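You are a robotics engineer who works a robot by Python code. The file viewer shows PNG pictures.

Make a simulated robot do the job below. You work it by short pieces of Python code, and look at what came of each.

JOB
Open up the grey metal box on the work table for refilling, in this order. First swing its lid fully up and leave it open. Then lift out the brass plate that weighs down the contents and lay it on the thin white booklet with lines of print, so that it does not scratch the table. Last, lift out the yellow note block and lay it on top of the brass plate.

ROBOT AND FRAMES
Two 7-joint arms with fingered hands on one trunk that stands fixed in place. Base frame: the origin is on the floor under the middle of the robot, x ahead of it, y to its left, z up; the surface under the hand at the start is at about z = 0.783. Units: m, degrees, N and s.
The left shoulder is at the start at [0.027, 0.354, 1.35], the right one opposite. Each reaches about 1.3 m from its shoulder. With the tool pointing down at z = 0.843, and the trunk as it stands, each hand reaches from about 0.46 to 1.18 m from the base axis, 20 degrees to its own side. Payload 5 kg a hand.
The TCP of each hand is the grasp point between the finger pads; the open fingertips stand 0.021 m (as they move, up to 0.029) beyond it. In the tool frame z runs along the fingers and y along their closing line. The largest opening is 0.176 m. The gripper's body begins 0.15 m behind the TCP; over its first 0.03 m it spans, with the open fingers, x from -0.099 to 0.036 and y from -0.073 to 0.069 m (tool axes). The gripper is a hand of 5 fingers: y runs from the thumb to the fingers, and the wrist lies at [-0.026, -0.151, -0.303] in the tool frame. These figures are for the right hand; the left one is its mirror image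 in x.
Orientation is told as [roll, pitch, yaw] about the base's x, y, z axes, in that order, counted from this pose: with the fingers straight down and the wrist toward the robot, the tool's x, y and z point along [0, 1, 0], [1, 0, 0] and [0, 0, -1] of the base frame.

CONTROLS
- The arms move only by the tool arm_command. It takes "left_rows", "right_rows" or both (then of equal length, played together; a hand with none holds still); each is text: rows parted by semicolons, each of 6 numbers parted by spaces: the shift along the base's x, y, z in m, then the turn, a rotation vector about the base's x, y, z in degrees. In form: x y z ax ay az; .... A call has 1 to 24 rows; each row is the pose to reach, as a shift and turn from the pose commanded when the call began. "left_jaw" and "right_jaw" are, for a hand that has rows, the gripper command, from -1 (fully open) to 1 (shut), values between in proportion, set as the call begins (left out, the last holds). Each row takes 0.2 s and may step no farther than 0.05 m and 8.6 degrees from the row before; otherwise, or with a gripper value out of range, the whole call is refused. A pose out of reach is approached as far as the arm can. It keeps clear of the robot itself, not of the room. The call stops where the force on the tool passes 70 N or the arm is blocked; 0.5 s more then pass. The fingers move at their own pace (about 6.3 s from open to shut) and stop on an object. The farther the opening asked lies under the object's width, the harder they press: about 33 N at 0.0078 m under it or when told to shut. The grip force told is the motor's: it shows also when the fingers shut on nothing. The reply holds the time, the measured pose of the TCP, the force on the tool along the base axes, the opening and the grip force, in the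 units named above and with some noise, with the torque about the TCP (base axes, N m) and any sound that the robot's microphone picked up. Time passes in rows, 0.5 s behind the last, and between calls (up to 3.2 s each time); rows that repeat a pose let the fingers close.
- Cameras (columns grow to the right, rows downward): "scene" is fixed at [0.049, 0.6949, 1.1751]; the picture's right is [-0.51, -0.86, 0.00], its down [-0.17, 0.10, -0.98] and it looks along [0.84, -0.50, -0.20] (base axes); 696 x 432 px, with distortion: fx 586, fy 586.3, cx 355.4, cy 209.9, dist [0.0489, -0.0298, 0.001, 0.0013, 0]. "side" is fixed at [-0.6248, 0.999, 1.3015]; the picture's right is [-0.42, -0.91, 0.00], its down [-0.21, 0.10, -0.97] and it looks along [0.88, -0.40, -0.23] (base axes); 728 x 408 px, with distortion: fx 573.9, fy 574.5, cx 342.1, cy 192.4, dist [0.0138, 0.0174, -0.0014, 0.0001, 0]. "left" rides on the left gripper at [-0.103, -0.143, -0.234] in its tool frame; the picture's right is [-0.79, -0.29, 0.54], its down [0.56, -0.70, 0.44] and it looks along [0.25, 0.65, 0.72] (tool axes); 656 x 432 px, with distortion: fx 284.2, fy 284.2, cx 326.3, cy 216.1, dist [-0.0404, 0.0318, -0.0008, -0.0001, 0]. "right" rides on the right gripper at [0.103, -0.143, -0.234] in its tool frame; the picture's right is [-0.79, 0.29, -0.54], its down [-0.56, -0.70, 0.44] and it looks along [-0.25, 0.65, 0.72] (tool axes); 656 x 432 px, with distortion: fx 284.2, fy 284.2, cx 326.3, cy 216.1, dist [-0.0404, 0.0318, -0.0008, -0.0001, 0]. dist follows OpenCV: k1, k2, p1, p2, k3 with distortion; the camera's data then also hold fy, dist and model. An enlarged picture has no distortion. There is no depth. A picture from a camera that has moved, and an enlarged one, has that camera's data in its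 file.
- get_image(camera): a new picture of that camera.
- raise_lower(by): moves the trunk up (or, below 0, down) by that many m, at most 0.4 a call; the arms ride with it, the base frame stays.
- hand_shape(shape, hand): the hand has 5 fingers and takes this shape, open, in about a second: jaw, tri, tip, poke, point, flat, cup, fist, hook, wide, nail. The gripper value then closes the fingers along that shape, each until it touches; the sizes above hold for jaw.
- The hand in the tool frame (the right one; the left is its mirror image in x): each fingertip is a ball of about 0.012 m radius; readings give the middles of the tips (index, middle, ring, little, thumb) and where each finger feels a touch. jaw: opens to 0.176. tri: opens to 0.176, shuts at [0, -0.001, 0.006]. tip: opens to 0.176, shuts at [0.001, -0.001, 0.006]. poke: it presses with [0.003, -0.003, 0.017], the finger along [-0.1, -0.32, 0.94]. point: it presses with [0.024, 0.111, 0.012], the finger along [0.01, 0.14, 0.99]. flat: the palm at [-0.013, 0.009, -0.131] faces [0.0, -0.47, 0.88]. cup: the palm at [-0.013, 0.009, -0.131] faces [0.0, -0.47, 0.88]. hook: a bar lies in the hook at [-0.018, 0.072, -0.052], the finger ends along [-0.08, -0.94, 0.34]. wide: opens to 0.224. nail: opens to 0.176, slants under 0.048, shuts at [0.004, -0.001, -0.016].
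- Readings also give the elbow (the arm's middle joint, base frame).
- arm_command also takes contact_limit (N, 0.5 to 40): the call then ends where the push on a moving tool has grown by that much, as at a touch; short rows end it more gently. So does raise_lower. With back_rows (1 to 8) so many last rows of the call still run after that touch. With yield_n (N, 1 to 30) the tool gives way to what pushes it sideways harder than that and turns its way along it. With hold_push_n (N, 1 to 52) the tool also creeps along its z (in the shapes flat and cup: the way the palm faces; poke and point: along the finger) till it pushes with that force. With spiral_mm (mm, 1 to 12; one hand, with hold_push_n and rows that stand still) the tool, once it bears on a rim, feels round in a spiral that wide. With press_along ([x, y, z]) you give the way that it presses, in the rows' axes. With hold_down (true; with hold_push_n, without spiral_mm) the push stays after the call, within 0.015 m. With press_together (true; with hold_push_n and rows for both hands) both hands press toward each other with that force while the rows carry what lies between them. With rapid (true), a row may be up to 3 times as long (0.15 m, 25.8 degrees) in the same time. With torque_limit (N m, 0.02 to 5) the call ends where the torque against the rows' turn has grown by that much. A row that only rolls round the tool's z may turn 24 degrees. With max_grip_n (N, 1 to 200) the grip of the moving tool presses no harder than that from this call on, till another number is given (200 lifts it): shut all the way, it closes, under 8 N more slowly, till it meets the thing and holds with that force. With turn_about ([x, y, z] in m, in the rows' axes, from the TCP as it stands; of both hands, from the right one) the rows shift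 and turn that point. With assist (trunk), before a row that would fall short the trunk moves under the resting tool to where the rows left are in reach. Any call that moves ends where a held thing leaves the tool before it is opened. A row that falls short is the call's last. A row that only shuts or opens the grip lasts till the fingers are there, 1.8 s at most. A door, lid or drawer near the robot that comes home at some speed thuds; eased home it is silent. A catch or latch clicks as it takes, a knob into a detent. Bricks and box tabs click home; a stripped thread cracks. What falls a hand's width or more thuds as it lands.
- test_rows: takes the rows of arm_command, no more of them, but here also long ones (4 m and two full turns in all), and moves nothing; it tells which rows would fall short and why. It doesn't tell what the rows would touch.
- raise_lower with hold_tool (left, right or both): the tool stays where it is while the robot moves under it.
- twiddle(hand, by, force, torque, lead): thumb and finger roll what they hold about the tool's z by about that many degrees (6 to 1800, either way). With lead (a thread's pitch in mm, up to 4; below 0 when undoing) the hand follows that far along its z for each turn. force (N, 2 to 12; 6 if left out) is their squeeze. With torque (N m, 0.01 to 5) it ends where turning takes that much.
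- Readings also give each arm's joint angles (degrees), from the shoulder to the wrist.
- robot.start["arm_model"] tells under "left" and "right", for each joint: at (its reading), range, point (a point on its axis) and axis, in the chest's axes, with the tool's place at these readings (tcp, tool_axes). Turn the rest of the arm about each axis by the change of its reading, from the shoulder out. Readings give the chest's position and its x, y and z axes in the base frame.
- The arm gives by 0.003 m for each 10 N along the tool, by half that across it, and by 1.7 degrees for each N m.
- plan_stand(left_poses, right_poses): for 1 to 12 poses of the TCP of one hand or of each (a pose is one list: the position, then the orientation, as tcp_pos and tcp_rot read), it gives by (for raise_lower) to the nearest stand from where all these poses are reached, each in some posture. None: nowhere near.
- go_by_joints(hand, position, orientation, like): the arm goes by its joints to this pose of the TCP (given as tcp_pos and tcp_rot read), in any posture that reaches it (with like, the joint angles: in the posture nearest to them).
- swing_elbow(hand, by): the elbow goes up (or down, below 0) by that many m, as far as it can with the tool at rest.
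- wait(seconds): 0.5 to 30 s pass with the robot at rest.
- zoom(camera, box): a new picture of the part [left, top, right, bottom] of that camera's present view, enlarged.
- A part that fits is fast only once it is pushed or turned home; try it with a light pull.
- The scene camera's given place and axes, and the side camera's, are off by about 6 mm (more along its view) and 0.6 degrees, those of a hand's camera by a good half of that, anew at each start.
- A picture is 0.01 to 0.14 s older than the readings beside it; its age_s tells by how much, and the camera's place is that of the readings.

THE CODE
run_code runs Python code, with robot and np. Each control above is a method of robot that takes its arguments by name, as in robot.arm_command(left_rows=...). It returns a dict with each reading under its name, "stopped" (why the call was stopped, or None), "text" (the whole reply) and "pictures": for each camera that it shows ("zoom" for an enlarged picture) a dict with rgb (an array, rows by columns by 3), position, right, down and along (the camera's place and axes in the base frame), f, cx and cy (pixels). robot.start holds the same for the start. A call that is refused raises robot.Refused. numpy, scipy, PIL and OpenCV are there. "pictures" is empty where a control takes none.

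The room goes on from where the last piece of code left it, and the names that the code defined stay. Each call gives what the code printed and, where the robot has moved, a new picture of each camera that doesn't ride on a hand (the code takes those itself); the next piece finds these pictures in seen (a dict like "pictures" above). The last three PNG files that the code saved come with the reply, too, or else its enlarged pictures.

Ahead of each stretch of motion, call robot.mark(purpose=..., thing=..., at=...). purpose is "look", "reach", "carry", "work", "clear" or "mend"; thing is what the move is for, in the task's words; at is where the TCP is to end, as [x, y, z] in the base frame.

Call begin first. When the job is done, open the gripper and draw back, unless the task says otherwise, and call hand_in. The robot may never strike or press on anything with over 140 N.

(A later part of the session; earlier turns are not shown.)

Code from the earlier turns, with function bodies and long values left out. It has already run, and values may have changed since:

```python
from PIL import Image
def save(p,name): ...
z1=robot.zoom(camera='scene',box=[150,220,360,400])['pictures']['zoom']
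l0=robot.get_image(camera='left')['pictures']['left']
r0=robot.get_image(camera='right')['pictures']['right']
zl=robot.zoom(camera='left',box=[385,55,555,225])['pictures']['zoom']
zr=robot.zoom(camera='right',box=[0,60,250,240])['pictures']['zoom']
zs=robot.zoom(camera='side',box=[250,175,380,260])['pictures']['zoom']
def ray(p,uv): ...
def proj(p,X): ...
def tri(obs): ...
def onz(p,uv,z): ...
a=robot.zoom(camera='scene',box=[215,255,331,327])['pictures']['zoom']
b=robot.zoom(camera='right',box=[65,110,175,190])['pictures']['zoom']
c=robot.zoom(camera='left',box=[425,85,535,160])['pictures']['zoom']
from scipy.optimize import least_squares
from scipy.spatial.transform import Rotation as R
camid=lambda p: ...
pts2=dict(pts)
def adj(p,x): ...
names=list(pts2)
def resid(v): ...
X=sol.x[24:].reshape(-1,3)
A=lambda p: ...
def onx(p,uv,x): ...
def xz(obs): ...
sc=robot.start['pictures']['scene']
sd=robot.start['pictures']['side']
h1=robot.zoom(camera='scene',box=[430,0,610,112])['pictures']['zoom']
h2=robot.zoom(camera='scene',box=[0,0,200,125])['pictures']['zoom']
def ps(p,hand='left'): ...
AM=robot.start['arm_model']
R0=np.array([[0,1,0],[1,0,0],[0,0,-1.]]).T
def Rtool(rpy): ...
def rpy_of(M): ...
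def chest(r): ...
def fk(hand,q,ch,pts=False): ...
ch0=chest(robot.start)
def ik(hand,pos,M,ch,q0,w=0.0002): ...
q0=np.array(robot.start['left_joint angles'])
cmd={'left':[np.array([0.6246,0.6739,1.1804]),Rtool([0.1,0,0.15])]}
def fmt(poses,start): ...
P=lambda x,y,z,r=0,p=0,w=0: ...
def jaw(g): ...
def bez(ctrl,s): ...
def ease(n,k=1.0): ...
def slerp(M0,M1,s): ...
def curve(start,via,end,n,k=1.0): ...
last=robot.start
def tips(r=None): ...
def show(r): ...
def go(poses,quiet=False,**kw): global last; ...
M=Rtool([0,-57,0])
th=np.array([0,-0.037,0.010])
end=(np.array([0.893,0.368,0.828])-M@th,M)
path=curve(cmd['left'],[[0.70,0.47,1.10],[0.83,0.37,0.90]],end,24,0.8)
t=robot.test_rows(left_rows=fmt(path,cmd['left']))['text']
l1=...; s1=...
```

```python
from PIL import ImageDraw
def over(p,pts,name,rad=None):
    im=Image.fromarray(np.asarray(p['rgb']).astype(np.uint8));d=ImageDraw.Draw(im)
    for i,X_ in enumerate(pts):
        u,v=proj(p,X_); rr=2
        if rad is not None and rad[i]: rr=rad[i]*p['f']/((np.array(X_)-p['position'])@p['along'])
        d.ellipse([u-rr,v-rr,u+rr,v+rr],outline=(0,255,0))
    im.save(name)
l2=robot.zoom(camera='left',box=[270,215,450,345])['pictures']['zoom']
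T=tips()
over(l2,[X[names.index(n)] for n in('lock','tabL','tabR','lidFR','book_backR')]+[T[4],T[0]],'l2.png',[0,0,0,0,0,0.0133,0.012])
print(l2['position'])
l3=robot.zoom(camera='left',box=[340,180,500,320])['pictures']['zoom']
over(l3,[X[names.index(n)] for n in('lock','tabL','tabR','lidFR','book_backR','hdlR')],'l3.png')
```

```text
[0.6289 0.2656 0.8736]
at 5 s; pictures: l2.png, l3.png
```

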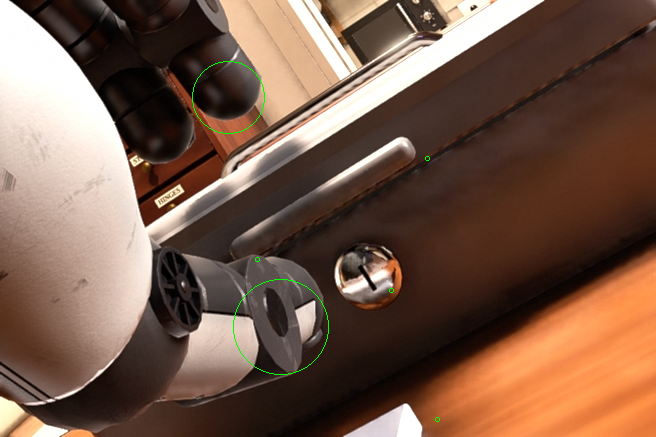

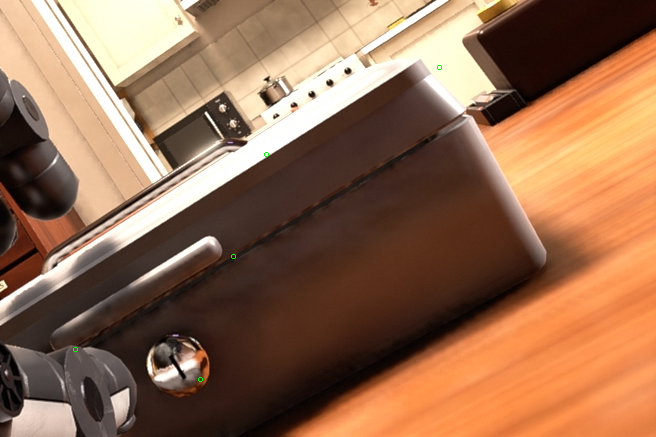

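```python
def tag(p,c): p['cam']=c; return p
for p in (z1,a,sc,h1,h2,s1): tag(p,0)
for p in (zs,sd): tag(p,1)
for p in (zl,c,l0,l1,l2,l3): tag(p,2)
for p in (zr,b,r0): tag(p,3)
def adj(p,x):
    q=dict(p); B=np.array([p['right'],p['down'],p['along']]).T
    q['position']=p['position']+B@x[:3]
    B2=B@R.from_rotvec(x[3:]).as_matrix()
    q['right'],q['down'],q['along']=B2.T
    return q
pts2['lock'].append((l2,(367,277)))
pts2['tabR'].append((l2,(402,149)))
pts2['tabL'].append((l2,(243,245)))
pts2['book_backR'].append((l2,(406,403)))
pts2['lidFR'].append((l3,(416,60)))
pts2['hdlR'].append((l3,(243,142)))
rs=robot.start
TR=np.array(rs['right_tcp_pos'])+np.array(rs['right_fingertips'])@Rtool(rs['right_tcp_rot']).T
TL=tips(rs)
known=[(l2,(223,83),T[0]),(l2,(160,129),T[1]),(h1,(134,351),TR[0]),(h1,(181,354),TR[1]),(h1,(492,344),TR[4]),(h2,(157,322),TL[4])]
for p,uv,Xk in known: print(uv,proj(p,Xk).round(1))
def bundle(pts2,known):
    names=list(pts2);X0=np.array([tri(pts2[n])[0] for n in names])
    def resid(v):
        C=v[:24].reshape(4,6);X=v[24:].reshape(-1,3);r=[]
        for i,n in enumerate(names):
            for p,uv in pts2[n]:
                o,d=ray(adj(p,C[p['cam']]),uv)
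                r+=list((np.eye(3)-np.outer(d,d))@(X[i]-o)/0.0008)
        for p,uv,Xk in known:
            o,d=ray(adj(p,C[p['cam']]),uv)
            r+=list((np.eye(3)-np.outer(d,d))@(Xk-o)/0.001)
        for j in range(4):
            s=1 if j<2 else .55
            r+=list(C[j,:3]/(0.004*s))+list(C[j,3:]/np.radians(0.4*s))
        return np.array(r)
    sol=least_squares(resid,np.r_[np.zeros(24),X0.ravel()],loss='soft_l1')
    return sol.x[:24].reshape(4,6),dict(zip(names,sol.x[24:].reshape(-1,3)))
C,W=bundle(pts2,known)
A=lambda p: adj(p,C[p['cam']])
print(np.round(C[:,:3]*1000,1),np.round(np.degrees(C[:,3:]),2))
for n in W: print(n,W[n].round(4),[float(t) for t in tri([(A(p),uv) for p,uv in pts2[n]])[1]])
for p,uv,Xk in known: print(uv,proj(A(p),Xk).round(1))
Aa,Ab,Ac=A(a),A(b),A(c)
print('seam',xz([(Aa,(560,231)),(Ab,(60,185)),(Ac,(540,163)),(A(l2),(500,114))]))
print('tab low',xz([(Aa,(330,267)),(Ab,(250,310)),(Ac,(345,301)),(A(l2),(330,208))]))
```

```text
(223, 83) [228.9  97.2]
(160, 129) [160.6 139.8]
(134, 351) [118.6 329.5]
(181, 354) [166.4 332.8]
(492, 344) [488.3 320.9]
(157, 322) [120.9 302.1]
[[-0.1 -0.6 -6.5]
 [ 2.6  0.6  3.1]
 [ 1.8  2.6 -5.9]
 [-2.6 -0.6  2.2]] [[ 0.4  -0.37 -0.16]
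 [ 0.34  0.08 -0.39]
 [-0.09 -0.13 -0.01]
 [-0.08 -0.27  0.07]]
book_backL [0.8763 0.4959 0.7914] [0.4, 0.3, 0.8, 0.3]
book_backR [0.8779 0.347  0.7915] [0.2, 0.4, 0.2, 0.5, 0.5]
book_frontR [0.789  0.3462 0.791 ] [0.2, 0.4, 0.0, 0.2]
book_frontL [0.7879 0.4955 0.7906] [0.0, 0.0, 0.0]
lock [0.9222 0.3505 0.8168] [0.4, 0.2, 0.3, 0.3, 0.2]
tabL [0.9235 0.3827 0.8457] [0.3, 1.0, 0.5, 0.4, 1.5]
tabR [0.923  0.3179 0.8454] [0.6, 0.3, 0.2, 0.2, 0.8]
lidFL [0.9309 0.4707 0.8609] [0.1, 0.1, 0.6, 0.5]
lidFR [0.9299 0.2299 0.8611] [0.2, 0.5, 1.2, 0.5, 0.7]
lidBL [1.0888 0.471  0.8607] [0.4, 0.7, 0.3, 0.3]
lidBR [1.0889 0.2306 0.8621] [0.9, 1.7, 0.8, 1.6]
hdlL [1.0074 0.4044 0.8669] [0.3, 0.5, 0.7, 0.7]
hdlR [1.0082 0.2964 0.8664] [0.8, 1.1, 0.8, 0.3, 1.4]
woodFLtop [1.1745 0.4442 0.8664] [0.3, 2.2, 1.4, 1.3]
woodFRtop [1.1731 0.2752 0.8661] [0.9, 1.0, 0.9, 0.4]
spoolB [0.8094 0.2009 0.8231] [0.4, 1.2, 0.3, 1.3]
woodBLtop [1.2842 0.4454 0.866 ] [0.5, 1.3, 0.6, 0.7]
woodBRtop [1.283  0.2744 0.8671] [1.4, 0.8, 2.1]
(223, 83) [225.3  86.4]
(160, 129) [158.4 128.4]
(134, 351) [132.4 350.9]
(181, 354) [179.9 354.2]
(492, 344) [499.7 343.8]
(157, 322) [158.4 324.8]
seam (array([0.9258, 0.8379]), array([ 0.4, -0.1, -0.1, -0.3]))
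tab low (array([0.9209, 0.8412]), array([ 0. , -0.2,  0.2, -0. ]))
at 5 s; pictures: none, as the robot has not moved
```

```python
p0,M=cmd['left']
dx=[0.004,0.009,0.014,0.018,0.021]+list(0.021+0.0012*np.arange(1,13))
path=[(p0+np.array([d,0.002*min(1,d/0.018),-0.006*min(1,d/0.018)]),M) for d in dx]
robot.mark(purpose='reach',thing='lip of the lid of the grey metal box',at=(p0+[0.03,0.002,-0.006]).round(4).tolist())
go(path,contact_limit=1.5); print(tips())
l4=tag(robot.zoom(camera='left',box=[270,180,540,360])['pictures']['zoom'],2)
T=tips()
over(A(l4),[W[n] for n in('lock','tabL','tabR','lidFR','book_backR')]+[T[4],T[0]],'l4.png',[0,0,0,0,0,0.0133,0.012])
```

```text
time: 8.3
left_tcp_pos: [0.9315, 0.3699, 0.8583]
left_tcp_rot: [0.2, -56.8, -0.1]
left_ft_force: [-0.9, -0.7, -0.5]
left_ft_torque: [0.03, 0.06, -0.02]
left_finger_gap: 0.0504
left_finger_force: 0.0
left_shape: jaw
left_fingertips: [[-0.01, 0.0378, 0.0065], [0.0191, 0.0392, 0.0069], [0.0481, 0.0401, 0.0002], [0.0744, 0.0432, -0.0204], [0.0003, -0.0407, 0.0059]]
left_touch: [-, -, -, -, [-0.0001, -0.0318, 0.0164]]
left_joint angles: [8.5, 8.8, -4.1, 93.7, -31.5, -7.1, 40.2]
left_elbow: [0.1217, 0.426, 0.8636]
left joints allow a turn about the tool's z of: [300.0, -20.0]
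trunk travel left (down, up): [-0.508, 0.293]
chest position: [0.0269, 0.0009, 1.35]
chest axes: [[0.9991, 0.0002, -0.0419], [-0.0002, 1.0, 0.0], [0.0419, 0.0, 0.9991]]
stopped in row 12 (left hand): the force on the tool changed by as much as was asked; the commanded pose now lies on the row's line, as far along as the tool got
stopped: stopped in row 12 (left hand): the force on the tool changed by as much as was asked; the commanded pose now lies on the row's line, as far along as the tool got cmd [0.9315 0.3699 0.8583] [  0.2 -56.8  -0.1]
[[0.9576 0.3599 0.8864]
 [0.9587 0.389  0.8874]
 [0.9536 0.418  0.8918]
 [0.938  0.4442 0.9058]
 [0.9142 0.3703 0.821 ]]
at 8 s; pictures: scene, side, l4.png
```

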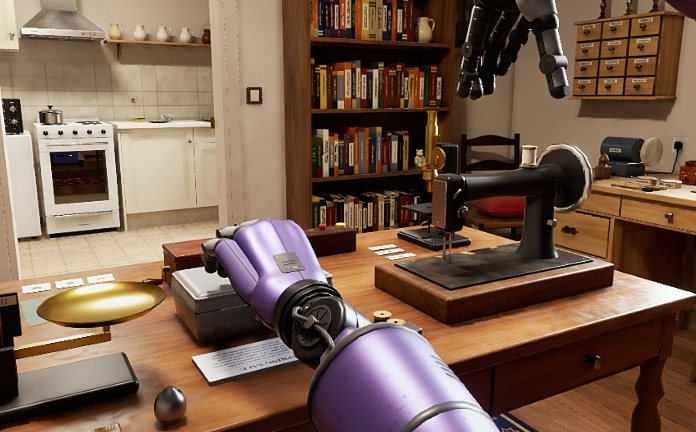

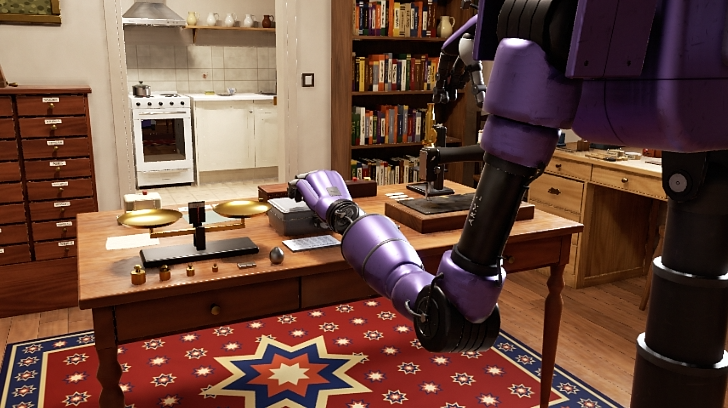

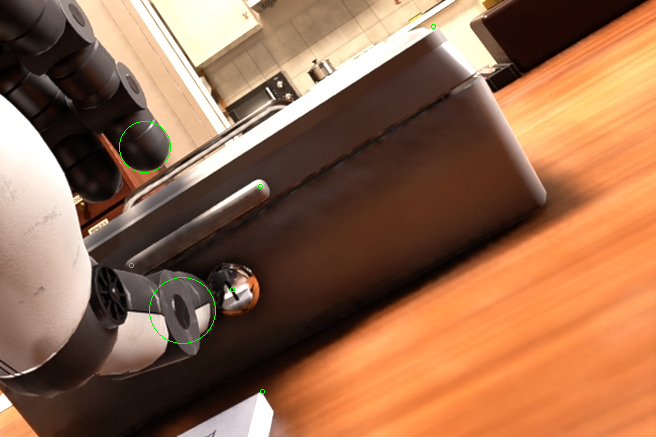

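```python
H=np.array([1.093,0.370,0.838])
def lidpt(phi,u,n,y=0.370):
    f=np.radians(phi); return np.array([H[0]-u*np.cos(f)+n*np.sin(f),y,H[2]+u*np.sin(f)+n*np.cos(f)])
th=np.array([0,-0.0403,0.0052])
phis=[-1.2,0,1.3,3,5,7.5,10.5,14,18,22,26,30,34,38,42,45]
path=[]
for ph in phis:
    u=np.interp(ph,[-2,0,8,12,30,45],[0.1788,0.1788,0.1785,0.175,0.155,0.150])
    t_=np.interp(ph,[0,25,45],[56.8,56.8,50])
    M=Rtool([0.1,-t_,0]); path.append((lidpt(ph,u,-0.011)-M@th,M))
print(np.round([p-cmd['left'][0] for p,_ in path[:6]],4))
robot.mark(purpose='work',thing='lid of the grey metal box',at=path[-1][0].round(4).tolist())
go(path); print(tips())
l5=tag(robot.get_image(camera='left')['pictures']['left'],2); save(l5,'l5.png')
r5=tag(robot.zoom(camera='right',box=[0,40,270,220])['pictures']['zoom'],3); save(r5,'r5.png')
```

```text
[[0.0007 0.0001 0.0015]
 [0.0004 0.0001 0.0053]
 [0.0003 0.0001 0.0093]
 [0.0002 0.0001 0.0146]
 [0.0003 0.0001 0.0209]
 [0.0008 0.0001 0.0287]]
time: 12.7
left_tcp_pos: [0.9996, 0.3701, 0.9722]
left_tcp_rot: [0.0, -50.3, -0.1]
left_ft_force: [-0.6, 0.8, -1.2]
left_ft_torque: [0.03, 0.01, 0.0]
left_finger_gap: 0.0499
left_finger_force: 0.2
left_shape: jaw
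left_fingertips: [[-0.01, 0.0378, 0.0065], [0.0191, 0.0392, 0.0069], [0.0481, 0.0401, 0.0002], [0.0744, 0.0432, -0.0204], [0.0003, -0.0407, 0.0059]]
left_touch: [-, -, -, -, [-0.0002, -0.032, -0.0083]]
left_joint angles: [23.3, 21.7, -17.1, 96.6, -14.8, -29.5, 39.3]
left_elbow: [0.2316, 0.5297, 0.9283]
left joints allow a turn about the tool's z of: [310.0, -50.0]
trunk travel left (down, up): [-0.508, 0.293]
chest position: [0.0269, 0.0011, 1.3499]
chest axes: [[0.9991, 0.0001, -0.0419], [-0.0001, 1.0, -0.0001], [0.0419, 0.0001, 0.9991]]
stopped: None cmd [1.0011 0.37   0.9705] [  0.1 -50.    0. ]
[[1.0287 0.36   0.9971]
 [1.03   0.3891 0.998 ]
 [1.0255 0.4182 1.0029]
 [1.0116 0.4445 1.0185]
 [0.9781 0.3704 0.9371]]
at 13 s; pictures: scene, side, l5.png, r5.png
```

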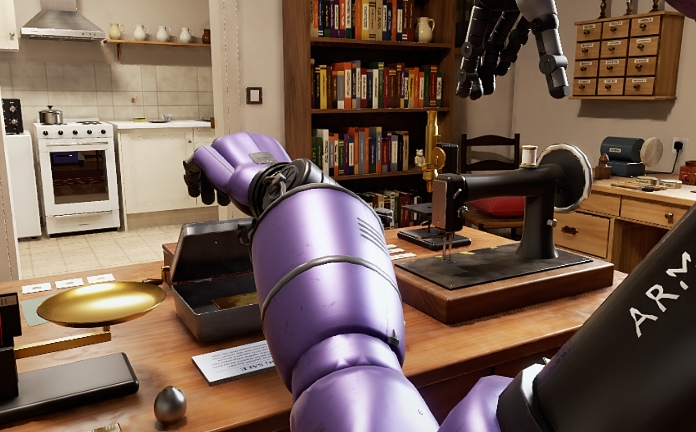

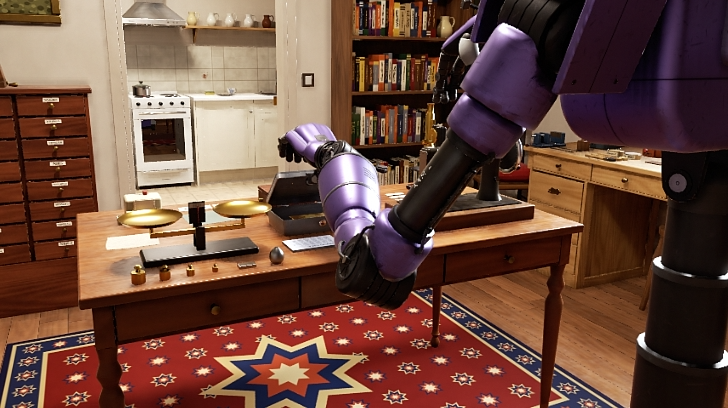

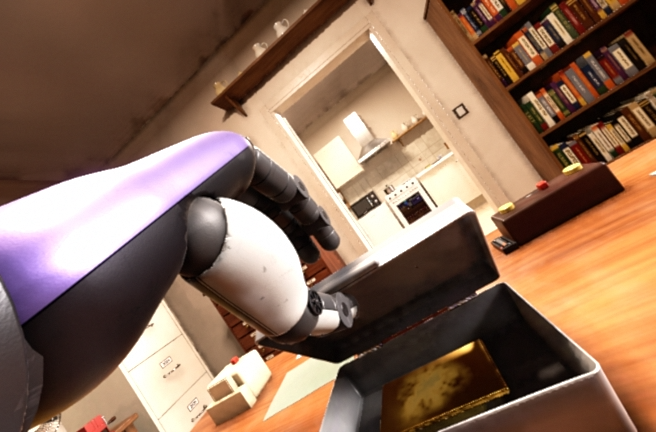

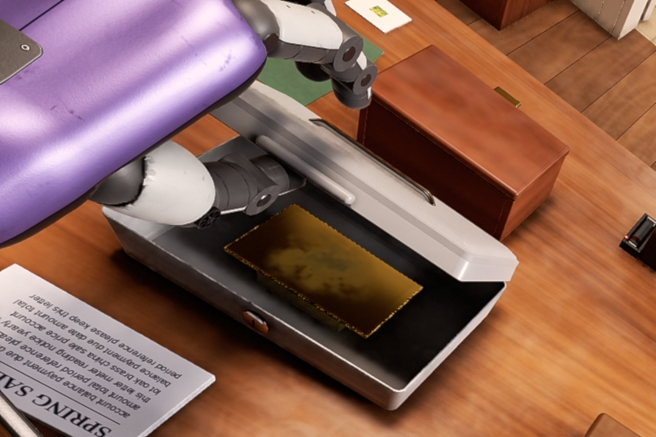

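```python
def lidpose(ph,thy=-0.0335):
    u=np.interp(ph,[45,90,115],[0.150,0.144,0.138]); n=np.interp(ph,[45,90,115],[-0.011,-0.004,0.002])
    t_=np.interp(ph,[45,90,115],[50,14,2])
    M=Rtool([0.1,-t_,0]); return (lidpt(ph,u,n)-M@np.array([0,thy,0.0052]),M)
phis=[47,50,54,58,62,66,70,73.5,77,80,83,86,89,92,94.5,96]
path=[lidpose(ph,np.interp(i,[0,3],[-0.039,-0.0335])) for i,ph in enumerate(phis)]
t=robot.test_rows(left_rows=fmt(path+[lidpose(p) for p in(100,105,110,115)],cmd['left']))['text'];print(t)
t=robot.test_rows(left_rows=fmt(path,cmd['left']))['text']
if t.startswith('every'):
    robot.mark(purpose='work',thing='lid of the grey metal box',at=path[-1][0].round(4).tolist())
    go(path[:14],left_jaw=jaw(0.037)); print(tips())
    l6=tag(robot.get_image(camera='left')['pictures']['left'],2); save(l6,'l6.png')
    r6=tag(robot.zoom(camera='right',box=[0,20,300,220])['pictures']['zoom'],3); save(r6,'r6.png')
    s6=tag(robot.zoom(camera='scene',box=[120,140,400,350])['pictures']['zoom'],0); save(s6,'s6.png')
```

```text
left hand would fall short: row 19, 20 (row 19: the arm is stretched; short by 0.007 m and 1.0 degrees; no clear posture reaches the last pose from here; it does with the tool turned by [0.0, -30.0, 0.0] degrees about the base axes; with assist the robot looks for a place from which the rows are in reach)
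left fingertips at the last pose, as now bent (base frame): [[1.224, 0.36, 0.965], [1.225, 0.389, 0.965], [1.225, 0.418, 0.972], [1.227, 0.444, 0.993], [1.145, 0.37, 0.963]]
time: 14.8
left_tcp_pos: [1.0758, 0.3719, 0.9991]
left_tcp_rot: [0.1, -26.5, 0.0]
left_ft_force: [-0.7, 0.5, 0.5]
left_ft_torque: [-0.02, -0.07, -0.03]
left_finger_gap: 0.035
left_finger_force: 0.1
left_shape: jaw
left_fingertips: [[-0.0103, 0.031, 0.0073], [0.0191, 0.0303, 0.0073], [0.0475, 0.0316, 0.0004], [0.074, 0.0345, -0.0208], [0.0008, -0.0327, 0.0054]]
left_joint angles: [47.9, 25.0, -28.8, 81.9, 14.3, -54.6, 27.3]
left_elbow: [0.3813, 0.549, 1.0539]
left joints allow a turn about the tool's z of: [90.0, -110.0]
trunk travel left (down, up): [-0.508, 0.293]
chest position: [0.0266, 0.0014, 1.3498]
chest axes: [[0.9991, 0.0001, -0.0418], [-0.0001, 1.0, -0.0004], [0.0418, 0.0004, 0.9991]]
stopped in row 9 (left hand): the held thing left the tool; the commanded pose is now the measured one
stopped: stopped in row 9 (left hand): the held thing left the tool; the commanded pose is now the measured one cmd [1.0758 0.3719 0.9991] [  0.1 -26.5  -0. ]
[[1.1068 0.3616 1.0064]
 [1.1062 0.391  1.0061]
 [1.1042 0.4194 1.0129]
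 [1.0973 0.4459 1.0332]
 [1.0489 0.3727 0.9797]]
at 15 s; pictures: scene, side, l6.png, r6.png, s6.png
```

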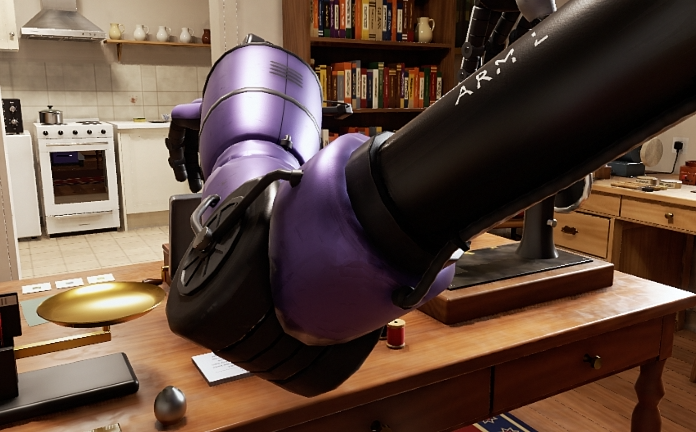

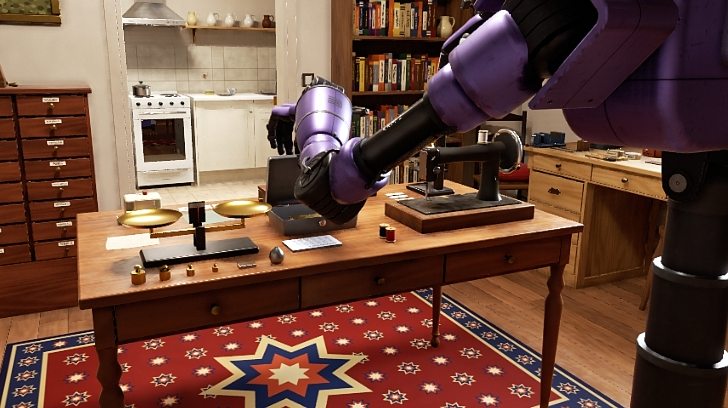

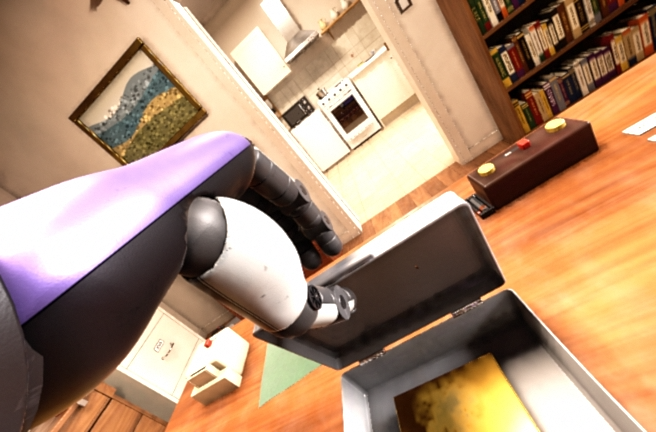

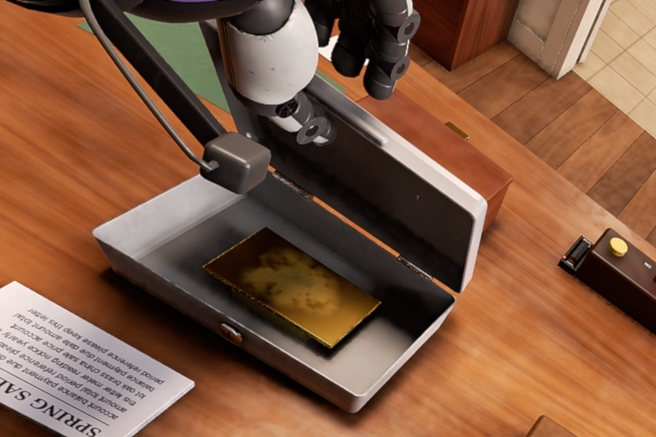

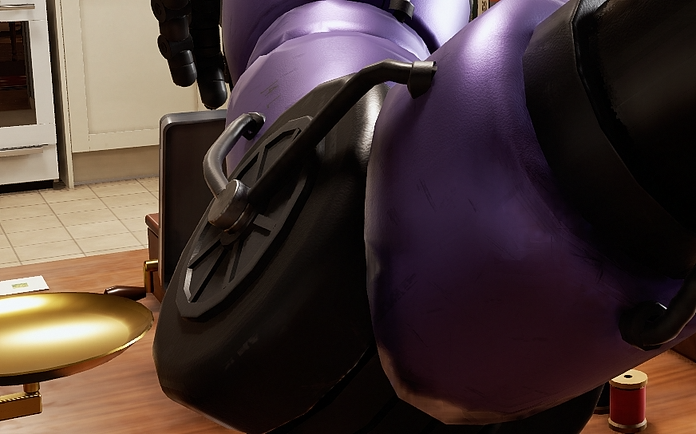

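```python
def t2(*obs): 
    X_,res=tri([(A(p),uv) for p,uv in obs]); return X_,[float(x) for x in res]
print('hingeR',t2((l6,(466,308)),(r6,(415,270))))
print('hingeL',t2((l6,(371,358)),(r6,(292,186))))
print('tabR',t2((l6,(371,259)),(r6,(384,142))))
print('rim BR',t2((l6,(511,290)),(r6,(454,298))))
print('plate BR',t2((l6,(490,353)),(r6,(381,302)),(l5,(480,340)),(r5,(422,288))))
print('plate BL',t2((l6,(394,397)),(r6,(266,227)),(r5,(294,204))))
print('plate FR',t2((r6,(331,348)),(l5,(508,390)),(r5,(366,337))))
l7=tag(robot.zoom(camera='left',box=[290,180,530,380])['pictures']['zoom'],2); save(l7,'l7.png')
r7=tag(robot.zoom(camera='right',box=[70,100,190,190])['pictures']['zoom'],3); save(r7,'r7.png')
```

```text
hingeR (array([1.1045, 0.2829, 0.8209]), [2.8, 2.8])
hingeL (array([1.1121, 0.4345, 0.8111]), [2.9, 2.9])
tabR (array([1.0691, 0.3265, 0.9866]), [1.3, 1.3])
rim BR (array([1.088 , 0.2283, 0.8359]), [0.6, 0.6])
plate BR (array([1.0479, 0.2859, 0.8101]), [2.4, 1.8, 2.3, 2.9])
plate BL (array([1.0842, 0.44  , 0.7554]), [1.0, 0.5, 0.7])
plate FR (array([0.9666, 0.2845, 0.8124]), [1.8, 2.6, 0.9])
at 15 s; pictures: l7.png, r7.png
```

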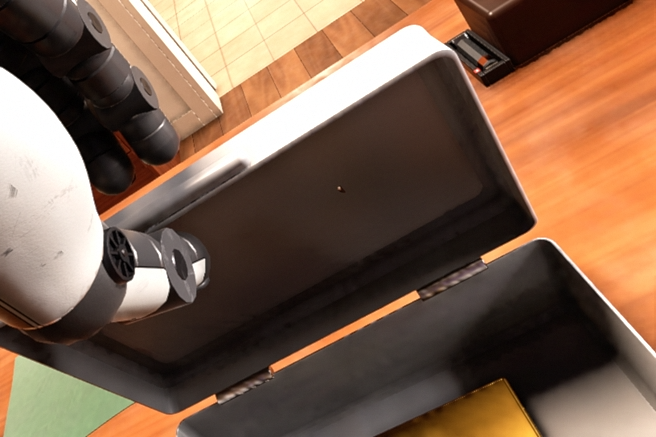

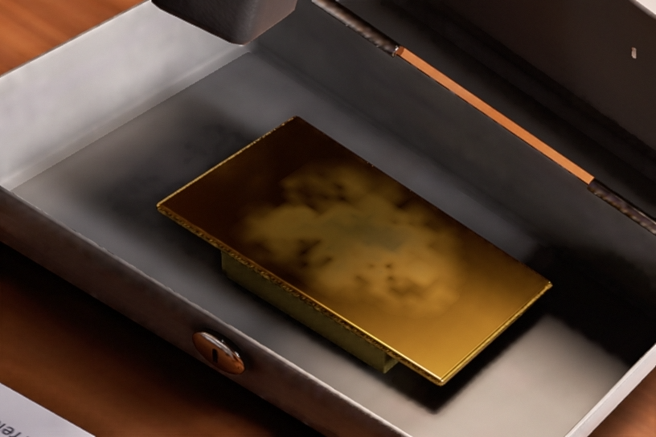

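```python
def ony(p,uv,y):
    o,d=ray(p,uv); return (o+d*(y-o[1])/d[1]).round(4)
print(onz(A(r6),(415,270),0.838),onz(A(r6),(292,186),0.838),onz(A(l7),(452,279),0.838),onz(A(l7),(245,386),0.838))
tb=ony(A(r6),(383,141),0.318);print(tb, ony(A(l7),(238,167),0.318))
d=tb[[0,2]]-np.array([1.095,0.838]);print(np.hypot(*d),np.degrees(np.arctan2(d[1],-d[0]))-2.5)
print(r6['position'],r0['position'],r6['along'],r0['along'])
print('rim',[onz(A(r6),uv,0.837) for uv in[(93,231),(358,397),(455,298)]])
```

```text
[1.0873 0.2765 0.838 ] [1.0875 0.4169 0.838 ] [1.0931 0.2812 0.838 ] [1.0928 0.4209 0.838 ]
[1.0524 0.318  1.002 ] [1.0335 0.318  1.0137]
0.16944249762087435 72.93887429489374
[0.6219 0.0918 1.4212] [0.6219 0.0934 1.4218] [ 0.6497 -0.2529 -0.7169] [ 0.6527 -0.2516 -0.7146]
rim [array([0.9264, 0.4702, 0.837 ]), array([0.9227, 0.227 , 0.837 ]), array([1.0872, 0.2272, 0.837 ])]
at 15 s; pictures: none, as the robot has not moved
```

```python
def lidpose(ph,thy=-0.0285):
    u=np.interp(ph,[75,90,115],[0.148,0.142,0.130]); n=np.interp(ph,[75,90,100,115],[-0.006,0.002,0.007,0.009])
    t_=np.interp(ph,[75,90,100,115],[26,17,13,12])
    M=Rtool([0.1,-t_,0]); return (lidpt(ph,u,n,0.371)-M@np.array([0,thy,0.0052]),M)
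pa=[lidpose(ph,np.interp(i,[0,2],[-0.032,-0.0285])) for i,ph in enumerate([76.5,79,82,85,87.5,89.5,91])]
pb=[lidpose(ph) for ph in np.arange(92,116,1.0)]
t=robot.test_rows(left_rows=fmt(pa+pb[::2]+pb[-1:],cmd['left']))['text'];print(t)
if t.startswith('every'):
    robot.mark(purpose='work',thing='lid of the grey metal box',at=lidpose(105)[0].round(4).tolist())
    r=go(pa,left_jaw=jaw(0.028))
    if not r['stopped']:
        go(pb,contact_limit=2.5)
    print(tips())
    l8=tag(robot.get_image(camera='left')['pictures']['left'],2); save(l8,'l8.png')
    r8=tag(robot.zoom(camera='right',box=[0,20,300,220])['pictures']['zoom'],3); save(r8,'r8.png')
```

```text
every row is in reach
left fingertips at the last pose, as now bent (base frame): [[1.213, 0.36, 0.961], [1.212, 0.389, 0.962], [1.212, 0.418, 0.969], [1.211, 0.444, 0.991], [1.15, 0.37, 0.95]]
time: 16.7
left_tcp_pos: [1.1211, 0.3684, 0.9914]
left_tcp_rot: [0.4, -16.6, -0.3]
left_ft_force: [-0.4, -0.2, -0.2]
left_ft_torque: [0.03, -0.09, 0.02]
left_finger_gap: 0.0282
left_finger_force: 0.1
left_shape: jaw
left_fingertips: [[-0.0098, 0.0269, 0.0065], [0.0189, 0.0261, 0.0072], [0.0489, 0.0279, 0.0004], [0.0749, 0.0309, -0.0207], [0.0, -0.0278, 0.0052]]
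left_touch: [-, -, [0.0477, 0.0153, -0.0012], -, -]
left_joint angles: [59.1, 20.0, -30.9, 64.1, 22.1, -58.3, 19.2]
left_elbow: [0.4444, 0.5076, 1.1205]
left joints allow a turn about the tool's z of: [50.0, -70.0]
trunk travel left (down, up): [-0.508, 0.293]
chest position: [0.0271, 0.001, 1.3498]
chest axes: [[0.9991, 0.0001, -0.0421], [-0.0001, 1.0, -0.0001], [0.0421, 0.0001, 0.9991]]
stopped: None cmd [1.1238 0.371  0.9926] [  0.1 -16.6  -0. ]
time: 21.1
left_tcp_pos: [1.167, 0.369, 0.9731]
left_tcp_rot: [0.0, -12.4, -0.1]
left_ft_force: [-1.9, 0.0, -0.6]
left_ft_torque: [0.02, 0.02, 0.01]
left_finger_gap: 0.0292
left_finger_force: 0.0
left_shape: jaw
left_fingertips: [[-0.0098, 0.0269, 0.0065], [0.0189, 0.0261, 0.0072], [0.0489, 0.0279, 0.0004], [0.0749, 0.0309, -0.0207], [0.0, -0.0289, 0.0051]]
left_touch: [-, -, -, -, [0.0004, -0.0174, 0.0111]]
left_joint angles: [67.1, 14.3, -31.3, 44.9, 24.9, -53.8, 13.0]
left_elbow: [0.4889, 0.4574, 1.1756]
left joints allow a turn about the tool's z of: [20.0, -40.0]
trunk travel left (down, up): [-0.508, 0.293]
chest position: [0.0271, 0.0009, 1.3498]
chest axes: [[0.9991, 0.0, -0.0421], [0.0, 1.0, 0.0001], [0.0421, 0.0, 0.9991]]
stopped in row 19 (left hand): the force on the tool changed by as much as was asked; the commanded pose now lies on the row's line, as far along as the tool got
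stopped: stopped in row 19 (left hand): the force on the tool changed by as much as was asked; the commanded pose now lies on the row's line, as far along as the tool got cmd [1.167  0.369  0.9731] [  0.  -12.4  -0.1]
[[1.1947 0.3592 0.9725]
 [1.1941 0.3879 0.9717]
 [1.1944 0.4179 0.9787]
 [1.1929 0.4439 1.    ]
 [1.1399 0.369  0.9619]]
at 21 s; pictures: scene, side, l8.png, r8.png
```

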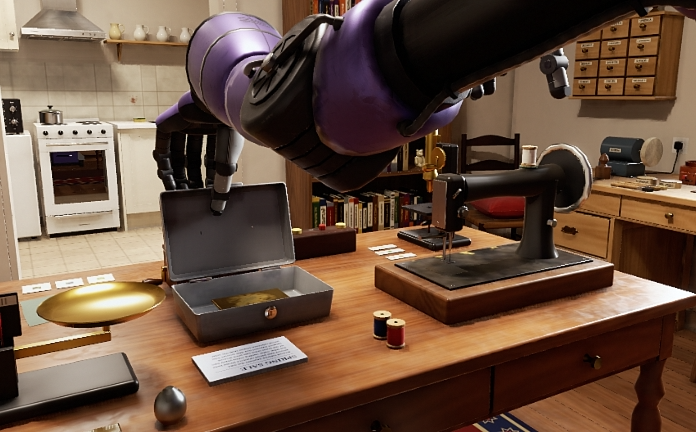

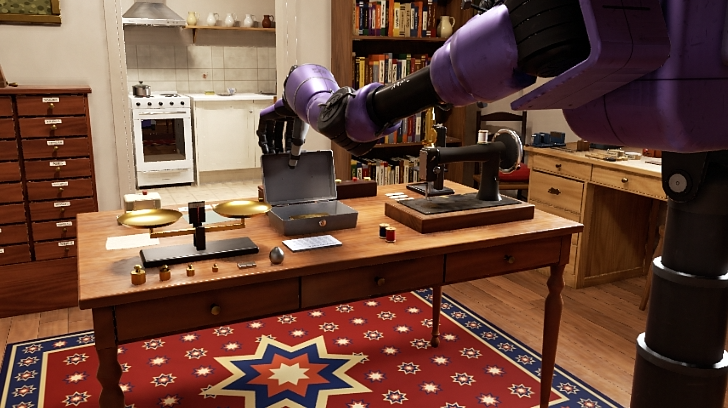

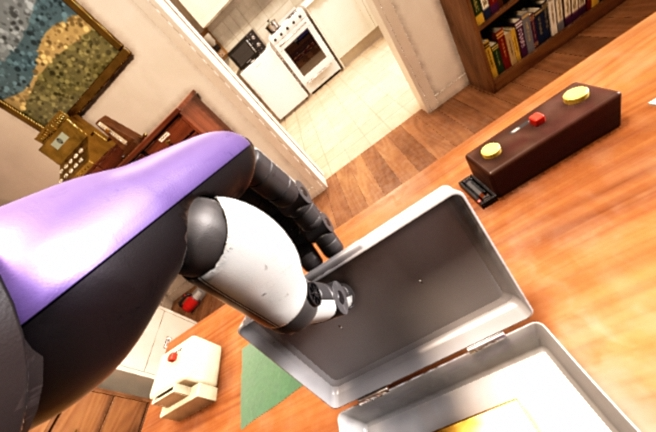

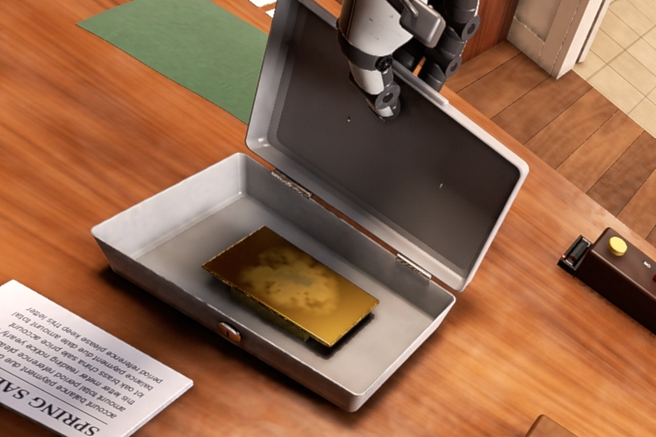

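```python
s9=tag(robot.zoom(camera='scene',box=[192,262,308,334])['pictures']['zoom'],0); save(s9,'s9.png')
r9=tag(robot.zoom(camera='right',box=[75,108,180,178])['pictures']['zoom'],3); save(r9,'r9.png')
d9=tag(robot.zoom(camera='side',box=[252,180,373,248])['pictures']['zoom'],1); save(d9,'d9.png')
print(r9['position'],r9['along'])
tb=ony(A(r8),(443,101),0.318);d=tb[[0,2]]-np.array([1.092,0.838]);print(tb,np.hypot(*d),np.degrees(np.arctan2(d[1],-d[0]))-2.5)
```

```text
[0.622  0.0905 1.4218] [ 0.6526 -0.2526 -0.7144]
[1.1448 0.318  1.0053] 0.1754341186884696 105.0157335954736
at 21 s; pictures: s9.png, r9.png, d9.png
```

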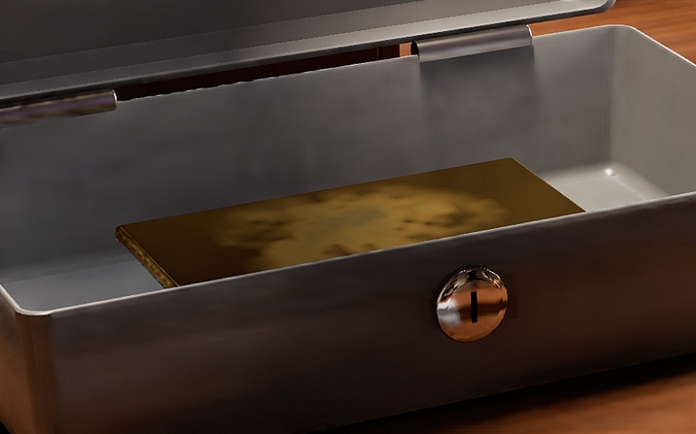

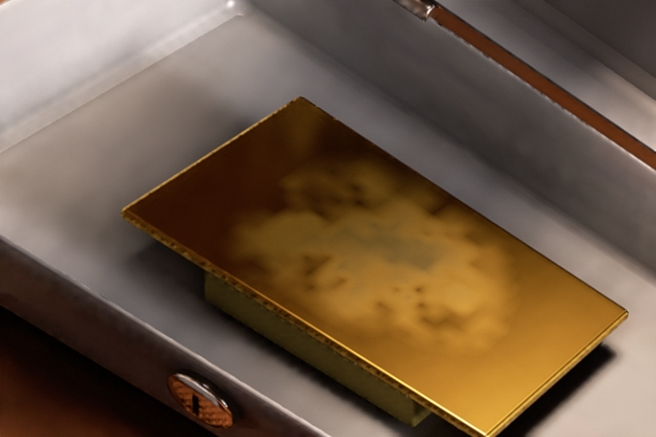

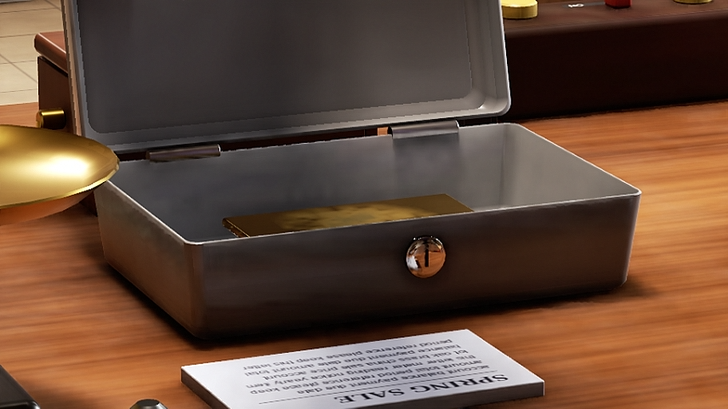

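```python
print('lock',t2((s9,(474,306)),(r9,(196,403)),(d9,(427,257))))
print('hinge L inner end',t2((s9,(113,99)),(r9,(430,10)),(d9,(218,150))))
BL=t2((s9,(118,226)),(r9,(301,96)),(d9,(224,218)));BR=t2((s9,(510,157)),(r9,(628,311)),(d9,(443,193)));print(BL,BR)
zp=(BL[0][2]+BR[0][2])/2
cs=np.array([onz(A(r9),uv,zp) for uv in[(301,96),(628,311),(488,436),(122,209)]]);print(cs,cs.mean(0))
print('thick',onx(A(s9),(117,227),BL[0][0]),onx(A(s9),(117,239),BL[0][0]),onx(A(d9),(223,218),BL[0][0]),onx(A(d9),(223,225),BL[0][0]))
for zf in(0.785,0.787): print('block bottom',onz(A(r9),(205,301),zf),onz(A(r9),(413,427),zf))
print('rim',[onz(A(r8),uv,0.837) for uv in[(91,230),(357,397),(455,298),(241,152)]])
print('rim sc',onz(A(s9),(22,313),0.837),onz(A(s9),(620,25),0.837))
print('book',[onz(A(r8),uv,0.791) for uv in[(14,280),(192,381)]])
```

```text
lock (array([0.9234, 0.3495, 0.8164]), [0.2, 0.3, 0.3])
hinge L inner end (array([1.0955, 0.4001, 0.837 ]), [0.2, 0.1, 0.1])
(array([1.0496, 0.4131, 0.8117]), [0.1, 0.4, 0.3]) (array([1.0503, 0.286 , 0.8116]), [0.3, 1.2, 1.2])
[[1.0493 0.4128 0.8116]
 [1.0493 0.2849 0.8116]
 [0.972  0.2849 0.8116]
 [0.9714 0.4133 0.8116]] [1.0105   0.348975 0.8116  ]
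thick [1.0496 0.4136 0.8116] [1.0496 0.4137 0.8078] [1.0496 0.4139 0.812 ] [1.0496 0.414  0.8082]
block bottom [0.9733 0.3874 0.785 ] [0.9743 0.3123 0.785 ]
block bottom [0.9722 0.3864 0.787 ] [0.9731 0.3116 0.787 ]
rim [array([0.9293, 0.4715, 0.837 ]), array([0.9253, 0.2268, 0.837 ]), array([1.0913, 0.2266, 0.837 ]), array([1.0915, 0.4712, 0.837 ])]
rim sc [0.9273 0.4743 0.837 ] [1.0899 0.2288 0.837 ]
book [array([0.8772, 0.4945, 0.791 ]), array([0.8782, 0.3462, 0.791 ])]
at 21 s; pictures: none, as the robot has not moved
```

```python
p0,M0=cmd['left']
f=np.radians(105);U=np.array([-np.cos(f),0,np.sin(f)]);N=np.array([np.sin(f),0,np.cos(f)])
path=[(p0+U*du+N*dn,M0) for du,dn in[(0.001,-0.005),(0.004,-0.012),(0.010,-0.019),(0.020,-0.025),(0.034,-0.031),(0.048,-0.041)]]
end=P(1.0,0.349,1.03)
st=path[-1]
for s in [0.12,0.25,0.39,0.53,0.67,0.80,0.91,0.98,1.0]:
    path.append((bez([st[0],[1.11,0.366,1.075],[1.02,0.352,1.06],end[0]],s),slerp(M0,end[1],s)))
print(np.round([p for p,_ in path],3))
t=robot.test_rows(left_rows=fmt(path,cmd['left']))['text'];print(t)
if t.startswith('every'):
    robot.mark(purpose='clear',thing='lid of the grey metal box',at=end[0].tolist())
    r=go(path,left_jaw=jaw(0.10))
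    if not r['stopped']:
        robot.mark(purpose='reach',thing='brass plate',at=[1.011,0.349,0.822])
        last=robot.hand_shape(shape='tri',hand='left'); show(last)
    r10=tag(robot.get_image(camera='right')['pictures']['right'],3); save(r10,'r10.png')
    l10=tag(robot.get_image(camera='left')['pictures']['left'],2); save(l10,'l10.png')
```

```text
[[1.162 0.369 0.975]
 [1.156 0.369 0.98 ]
 [1.151 0.369 0.988]
 [1.148 0.369 0.999]
 [1.146 0.369 1.014]
 [1.14  0.369 1.03 ]
 [1.127 0.367 1.044]
 [1.108 0.365 1.053]
 [1.085 0.362 1.058]
 [1.061 0.358 1.058]
 [1.038 0.355 1.053]
 [1.019 0.352 1.046]
 [1.007 0.35  1.038]
 [1.001 0.349 1.032]
 [1.    0.349 1.03 ]]
every row is in reach
left fingertips at the last pose, as now bent (base frame): [[1.027, 0.34, 1.023], [1.026, 0.369, 1.023], [1.028, 0.398, 1.03], [1.031, 0.425, 1.051], [0.971, 0.35, 1.025]]
time: 24.4
left_tcp_pos: [1.0011, 0.3494, 1.0304]
left_tcp_rot: [0.2, -0.1, 0.2]
left_ft_force: [0.3, 0.0, -1.1]
left_ft_torque: [0.04, 0.0, 0.01]
left_finger_gap: 0.0995
left_finger_force: 0.1
left_shape: jaw
left_fingertips: [[-0.0106, 0.0619, 0.0071], [0.0191, 0.0617, 0.0071], [0.0486, 0.062, 0.0], [0.0742, 0.0674, -0.022], [-0.0002, -0.0639, 0.0048]]
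left_joint angles: [60.6, 21.8, -30.1, 75.9, 28.5, -85.6, 21.2]
left_elbow: [0.4452, 0.5235, 1.1357]
left joints allow a turn about the tool's z of: [70.0, -90.0]
trunk travel left (down, up): [-0.508, 0.293]
chest position: [0.0277, -0.0002, 1.3488]
chest axes: [[0.9991, 0.0, -0.0424], [0.0, 1.0, 0.0001], [0.0424, -0.0001, 0.9991]]
stopped: None cmd [1.    0.349 1.03 ] [0. 0. 0.]
time: 25.3
left_tcp_pos: [1.0016, 0.3503, 1.0317]
left_tcp_rot: [0.5, -0.1, 0.4]
left_ft_force: [-0.8, -0.3, 0.0]
left_ft_torque: [0.05, -0.02, 0.02]
left_finger_gap: 0.1716
left_finger_force: 0.0
left_shape: tri
left_fingertips: [[-0.0153, 0.0995, 0.0059], [0.0148, 0.1002, 0.0074], [0.0435, -0.0134, -0.0921], [0.0637, -0.016, -0.1014], [0.0008, -0.1016, 0.0035]]
left_joint angles: [60.7, 21.8, -30.2, 75.9, 28.4, -85.7, 21.3]
left_elbow: [0.4463, 0.5232, 1.1328]
trunk travel left (down, up): [-0.508, 0.293]
chest position: [0.0274, 0.0, 1.3489]
chest axes: [[0.9991, 0.0, -0.0422], [0.0, 1.0, 0.0], [0.0422, 0.0, 0.9991]]
at 25 s; pictures: scene, side, r10.png, l10.png
```

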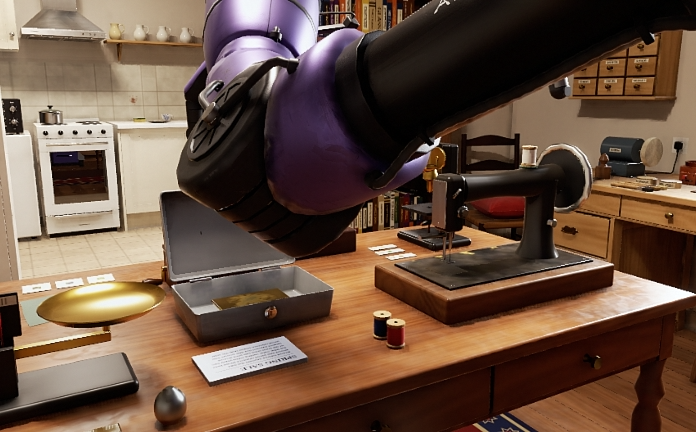

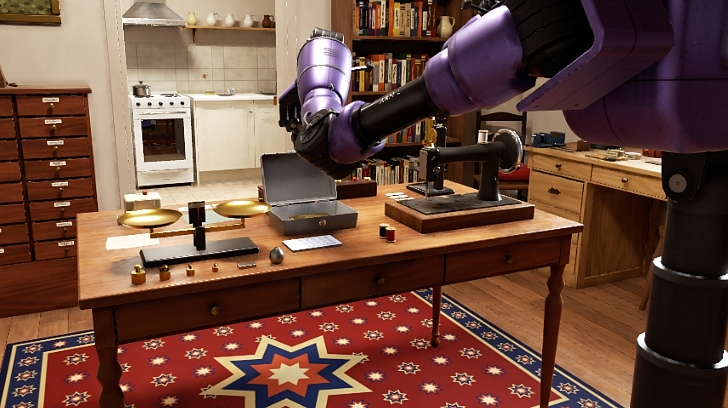

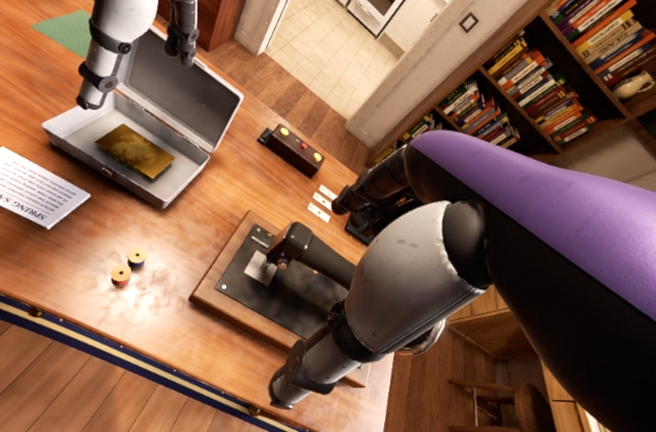

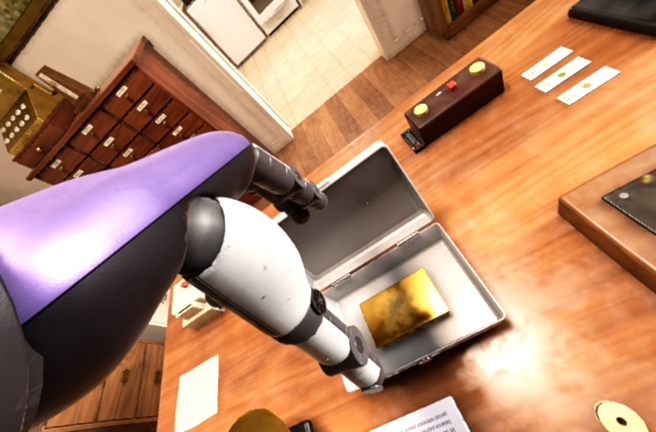

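```python
end=P(1.010,0.349,0.866)
path=curve(cmd['left'],[],end,16,0.9)
robot.mark(purpose='reach',thing='brass plate',at=[1.011,0.349,0.822])
go(path,left_jaw=jaw(0.091)); T=tips(); print(T)
l11=tag(robot.zoom(camera='left',box=[250,170,520,400])['pictures']['zoom'],2)
over(A(l11),list(cs)+[T[4],T[0],T[1]],'l11.png',[0,0,0,0,0.0135,0.0125,0.0125])
s11=tag(robot.zoom(camera='scene',box=[160,215,345,330])['pictures']['zoom'],0)
over(A(s11),list(cs)+[T[4],T[0],T[1]],'s11.png',[0,0,0,0,0.0135,0.0125,0.0125])
r11=tag(robot.zoom(camera='right',box=[35,70,235,210])['pictures']['zoom'],3)
over(A(r11),list(cs)+[T[4],T[0],T[1]],'r11.png',[0,0,0,0,0.0135,0.0125,0.0125])
```

```text
time: 29.0
left_tcp_pos: [1.0101, 0.3488, 0.866]
left_tcp_rot: [0.3, 0.0, 0.2]
left_ft_force: [-0.2, -1.5, 0.0]
left_ft_torque: [-0.04, 0.0, 0.0]
left_finger_gap: 0.0899
left_finger_force: 0.0
left_shape: tri
left_fingertips: [[-0.0144, 0.0576, 0.0071], [0.0142, 0.0562, 0.0067], [0.0431, -0.0119, -0.0972], [0.0633, -0.014, -0.1073], [-0.0006, -0.0586, 0.0049]]
left_joint angles: [52.5, 20.6, -32.2, 69.1, 25.3, -71.7, 21.1]
left_elbow: [0.4152, 0.5116, 1.0726]
left joints allow a turn about the tool's z of: [60.0, -80.0]
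trunk travel left (down, up): [-0.508, 0.293]
chest position: [0.0276, 0.0001, 1.3492]
chest axes: [[0.9991, 0.0, -0.0423], [0.0, 1.0, -0.0001], [0.0423, 0.0001, 0.9991]]
stopped: None cmd [1.01  0.349 0.866] [0. 0. 0.]
[[1.0677 0.3346 0.8588]
 [1.0662 0.3632 0.8594]
 [0.9981 0.3913 0.9634]
 [0.9959 0.4115 0.9736]
 [0.9515 0.348  0.8611]]
at 29 s; pictures: scene, side, l11.png, s11.png, r11.png
```

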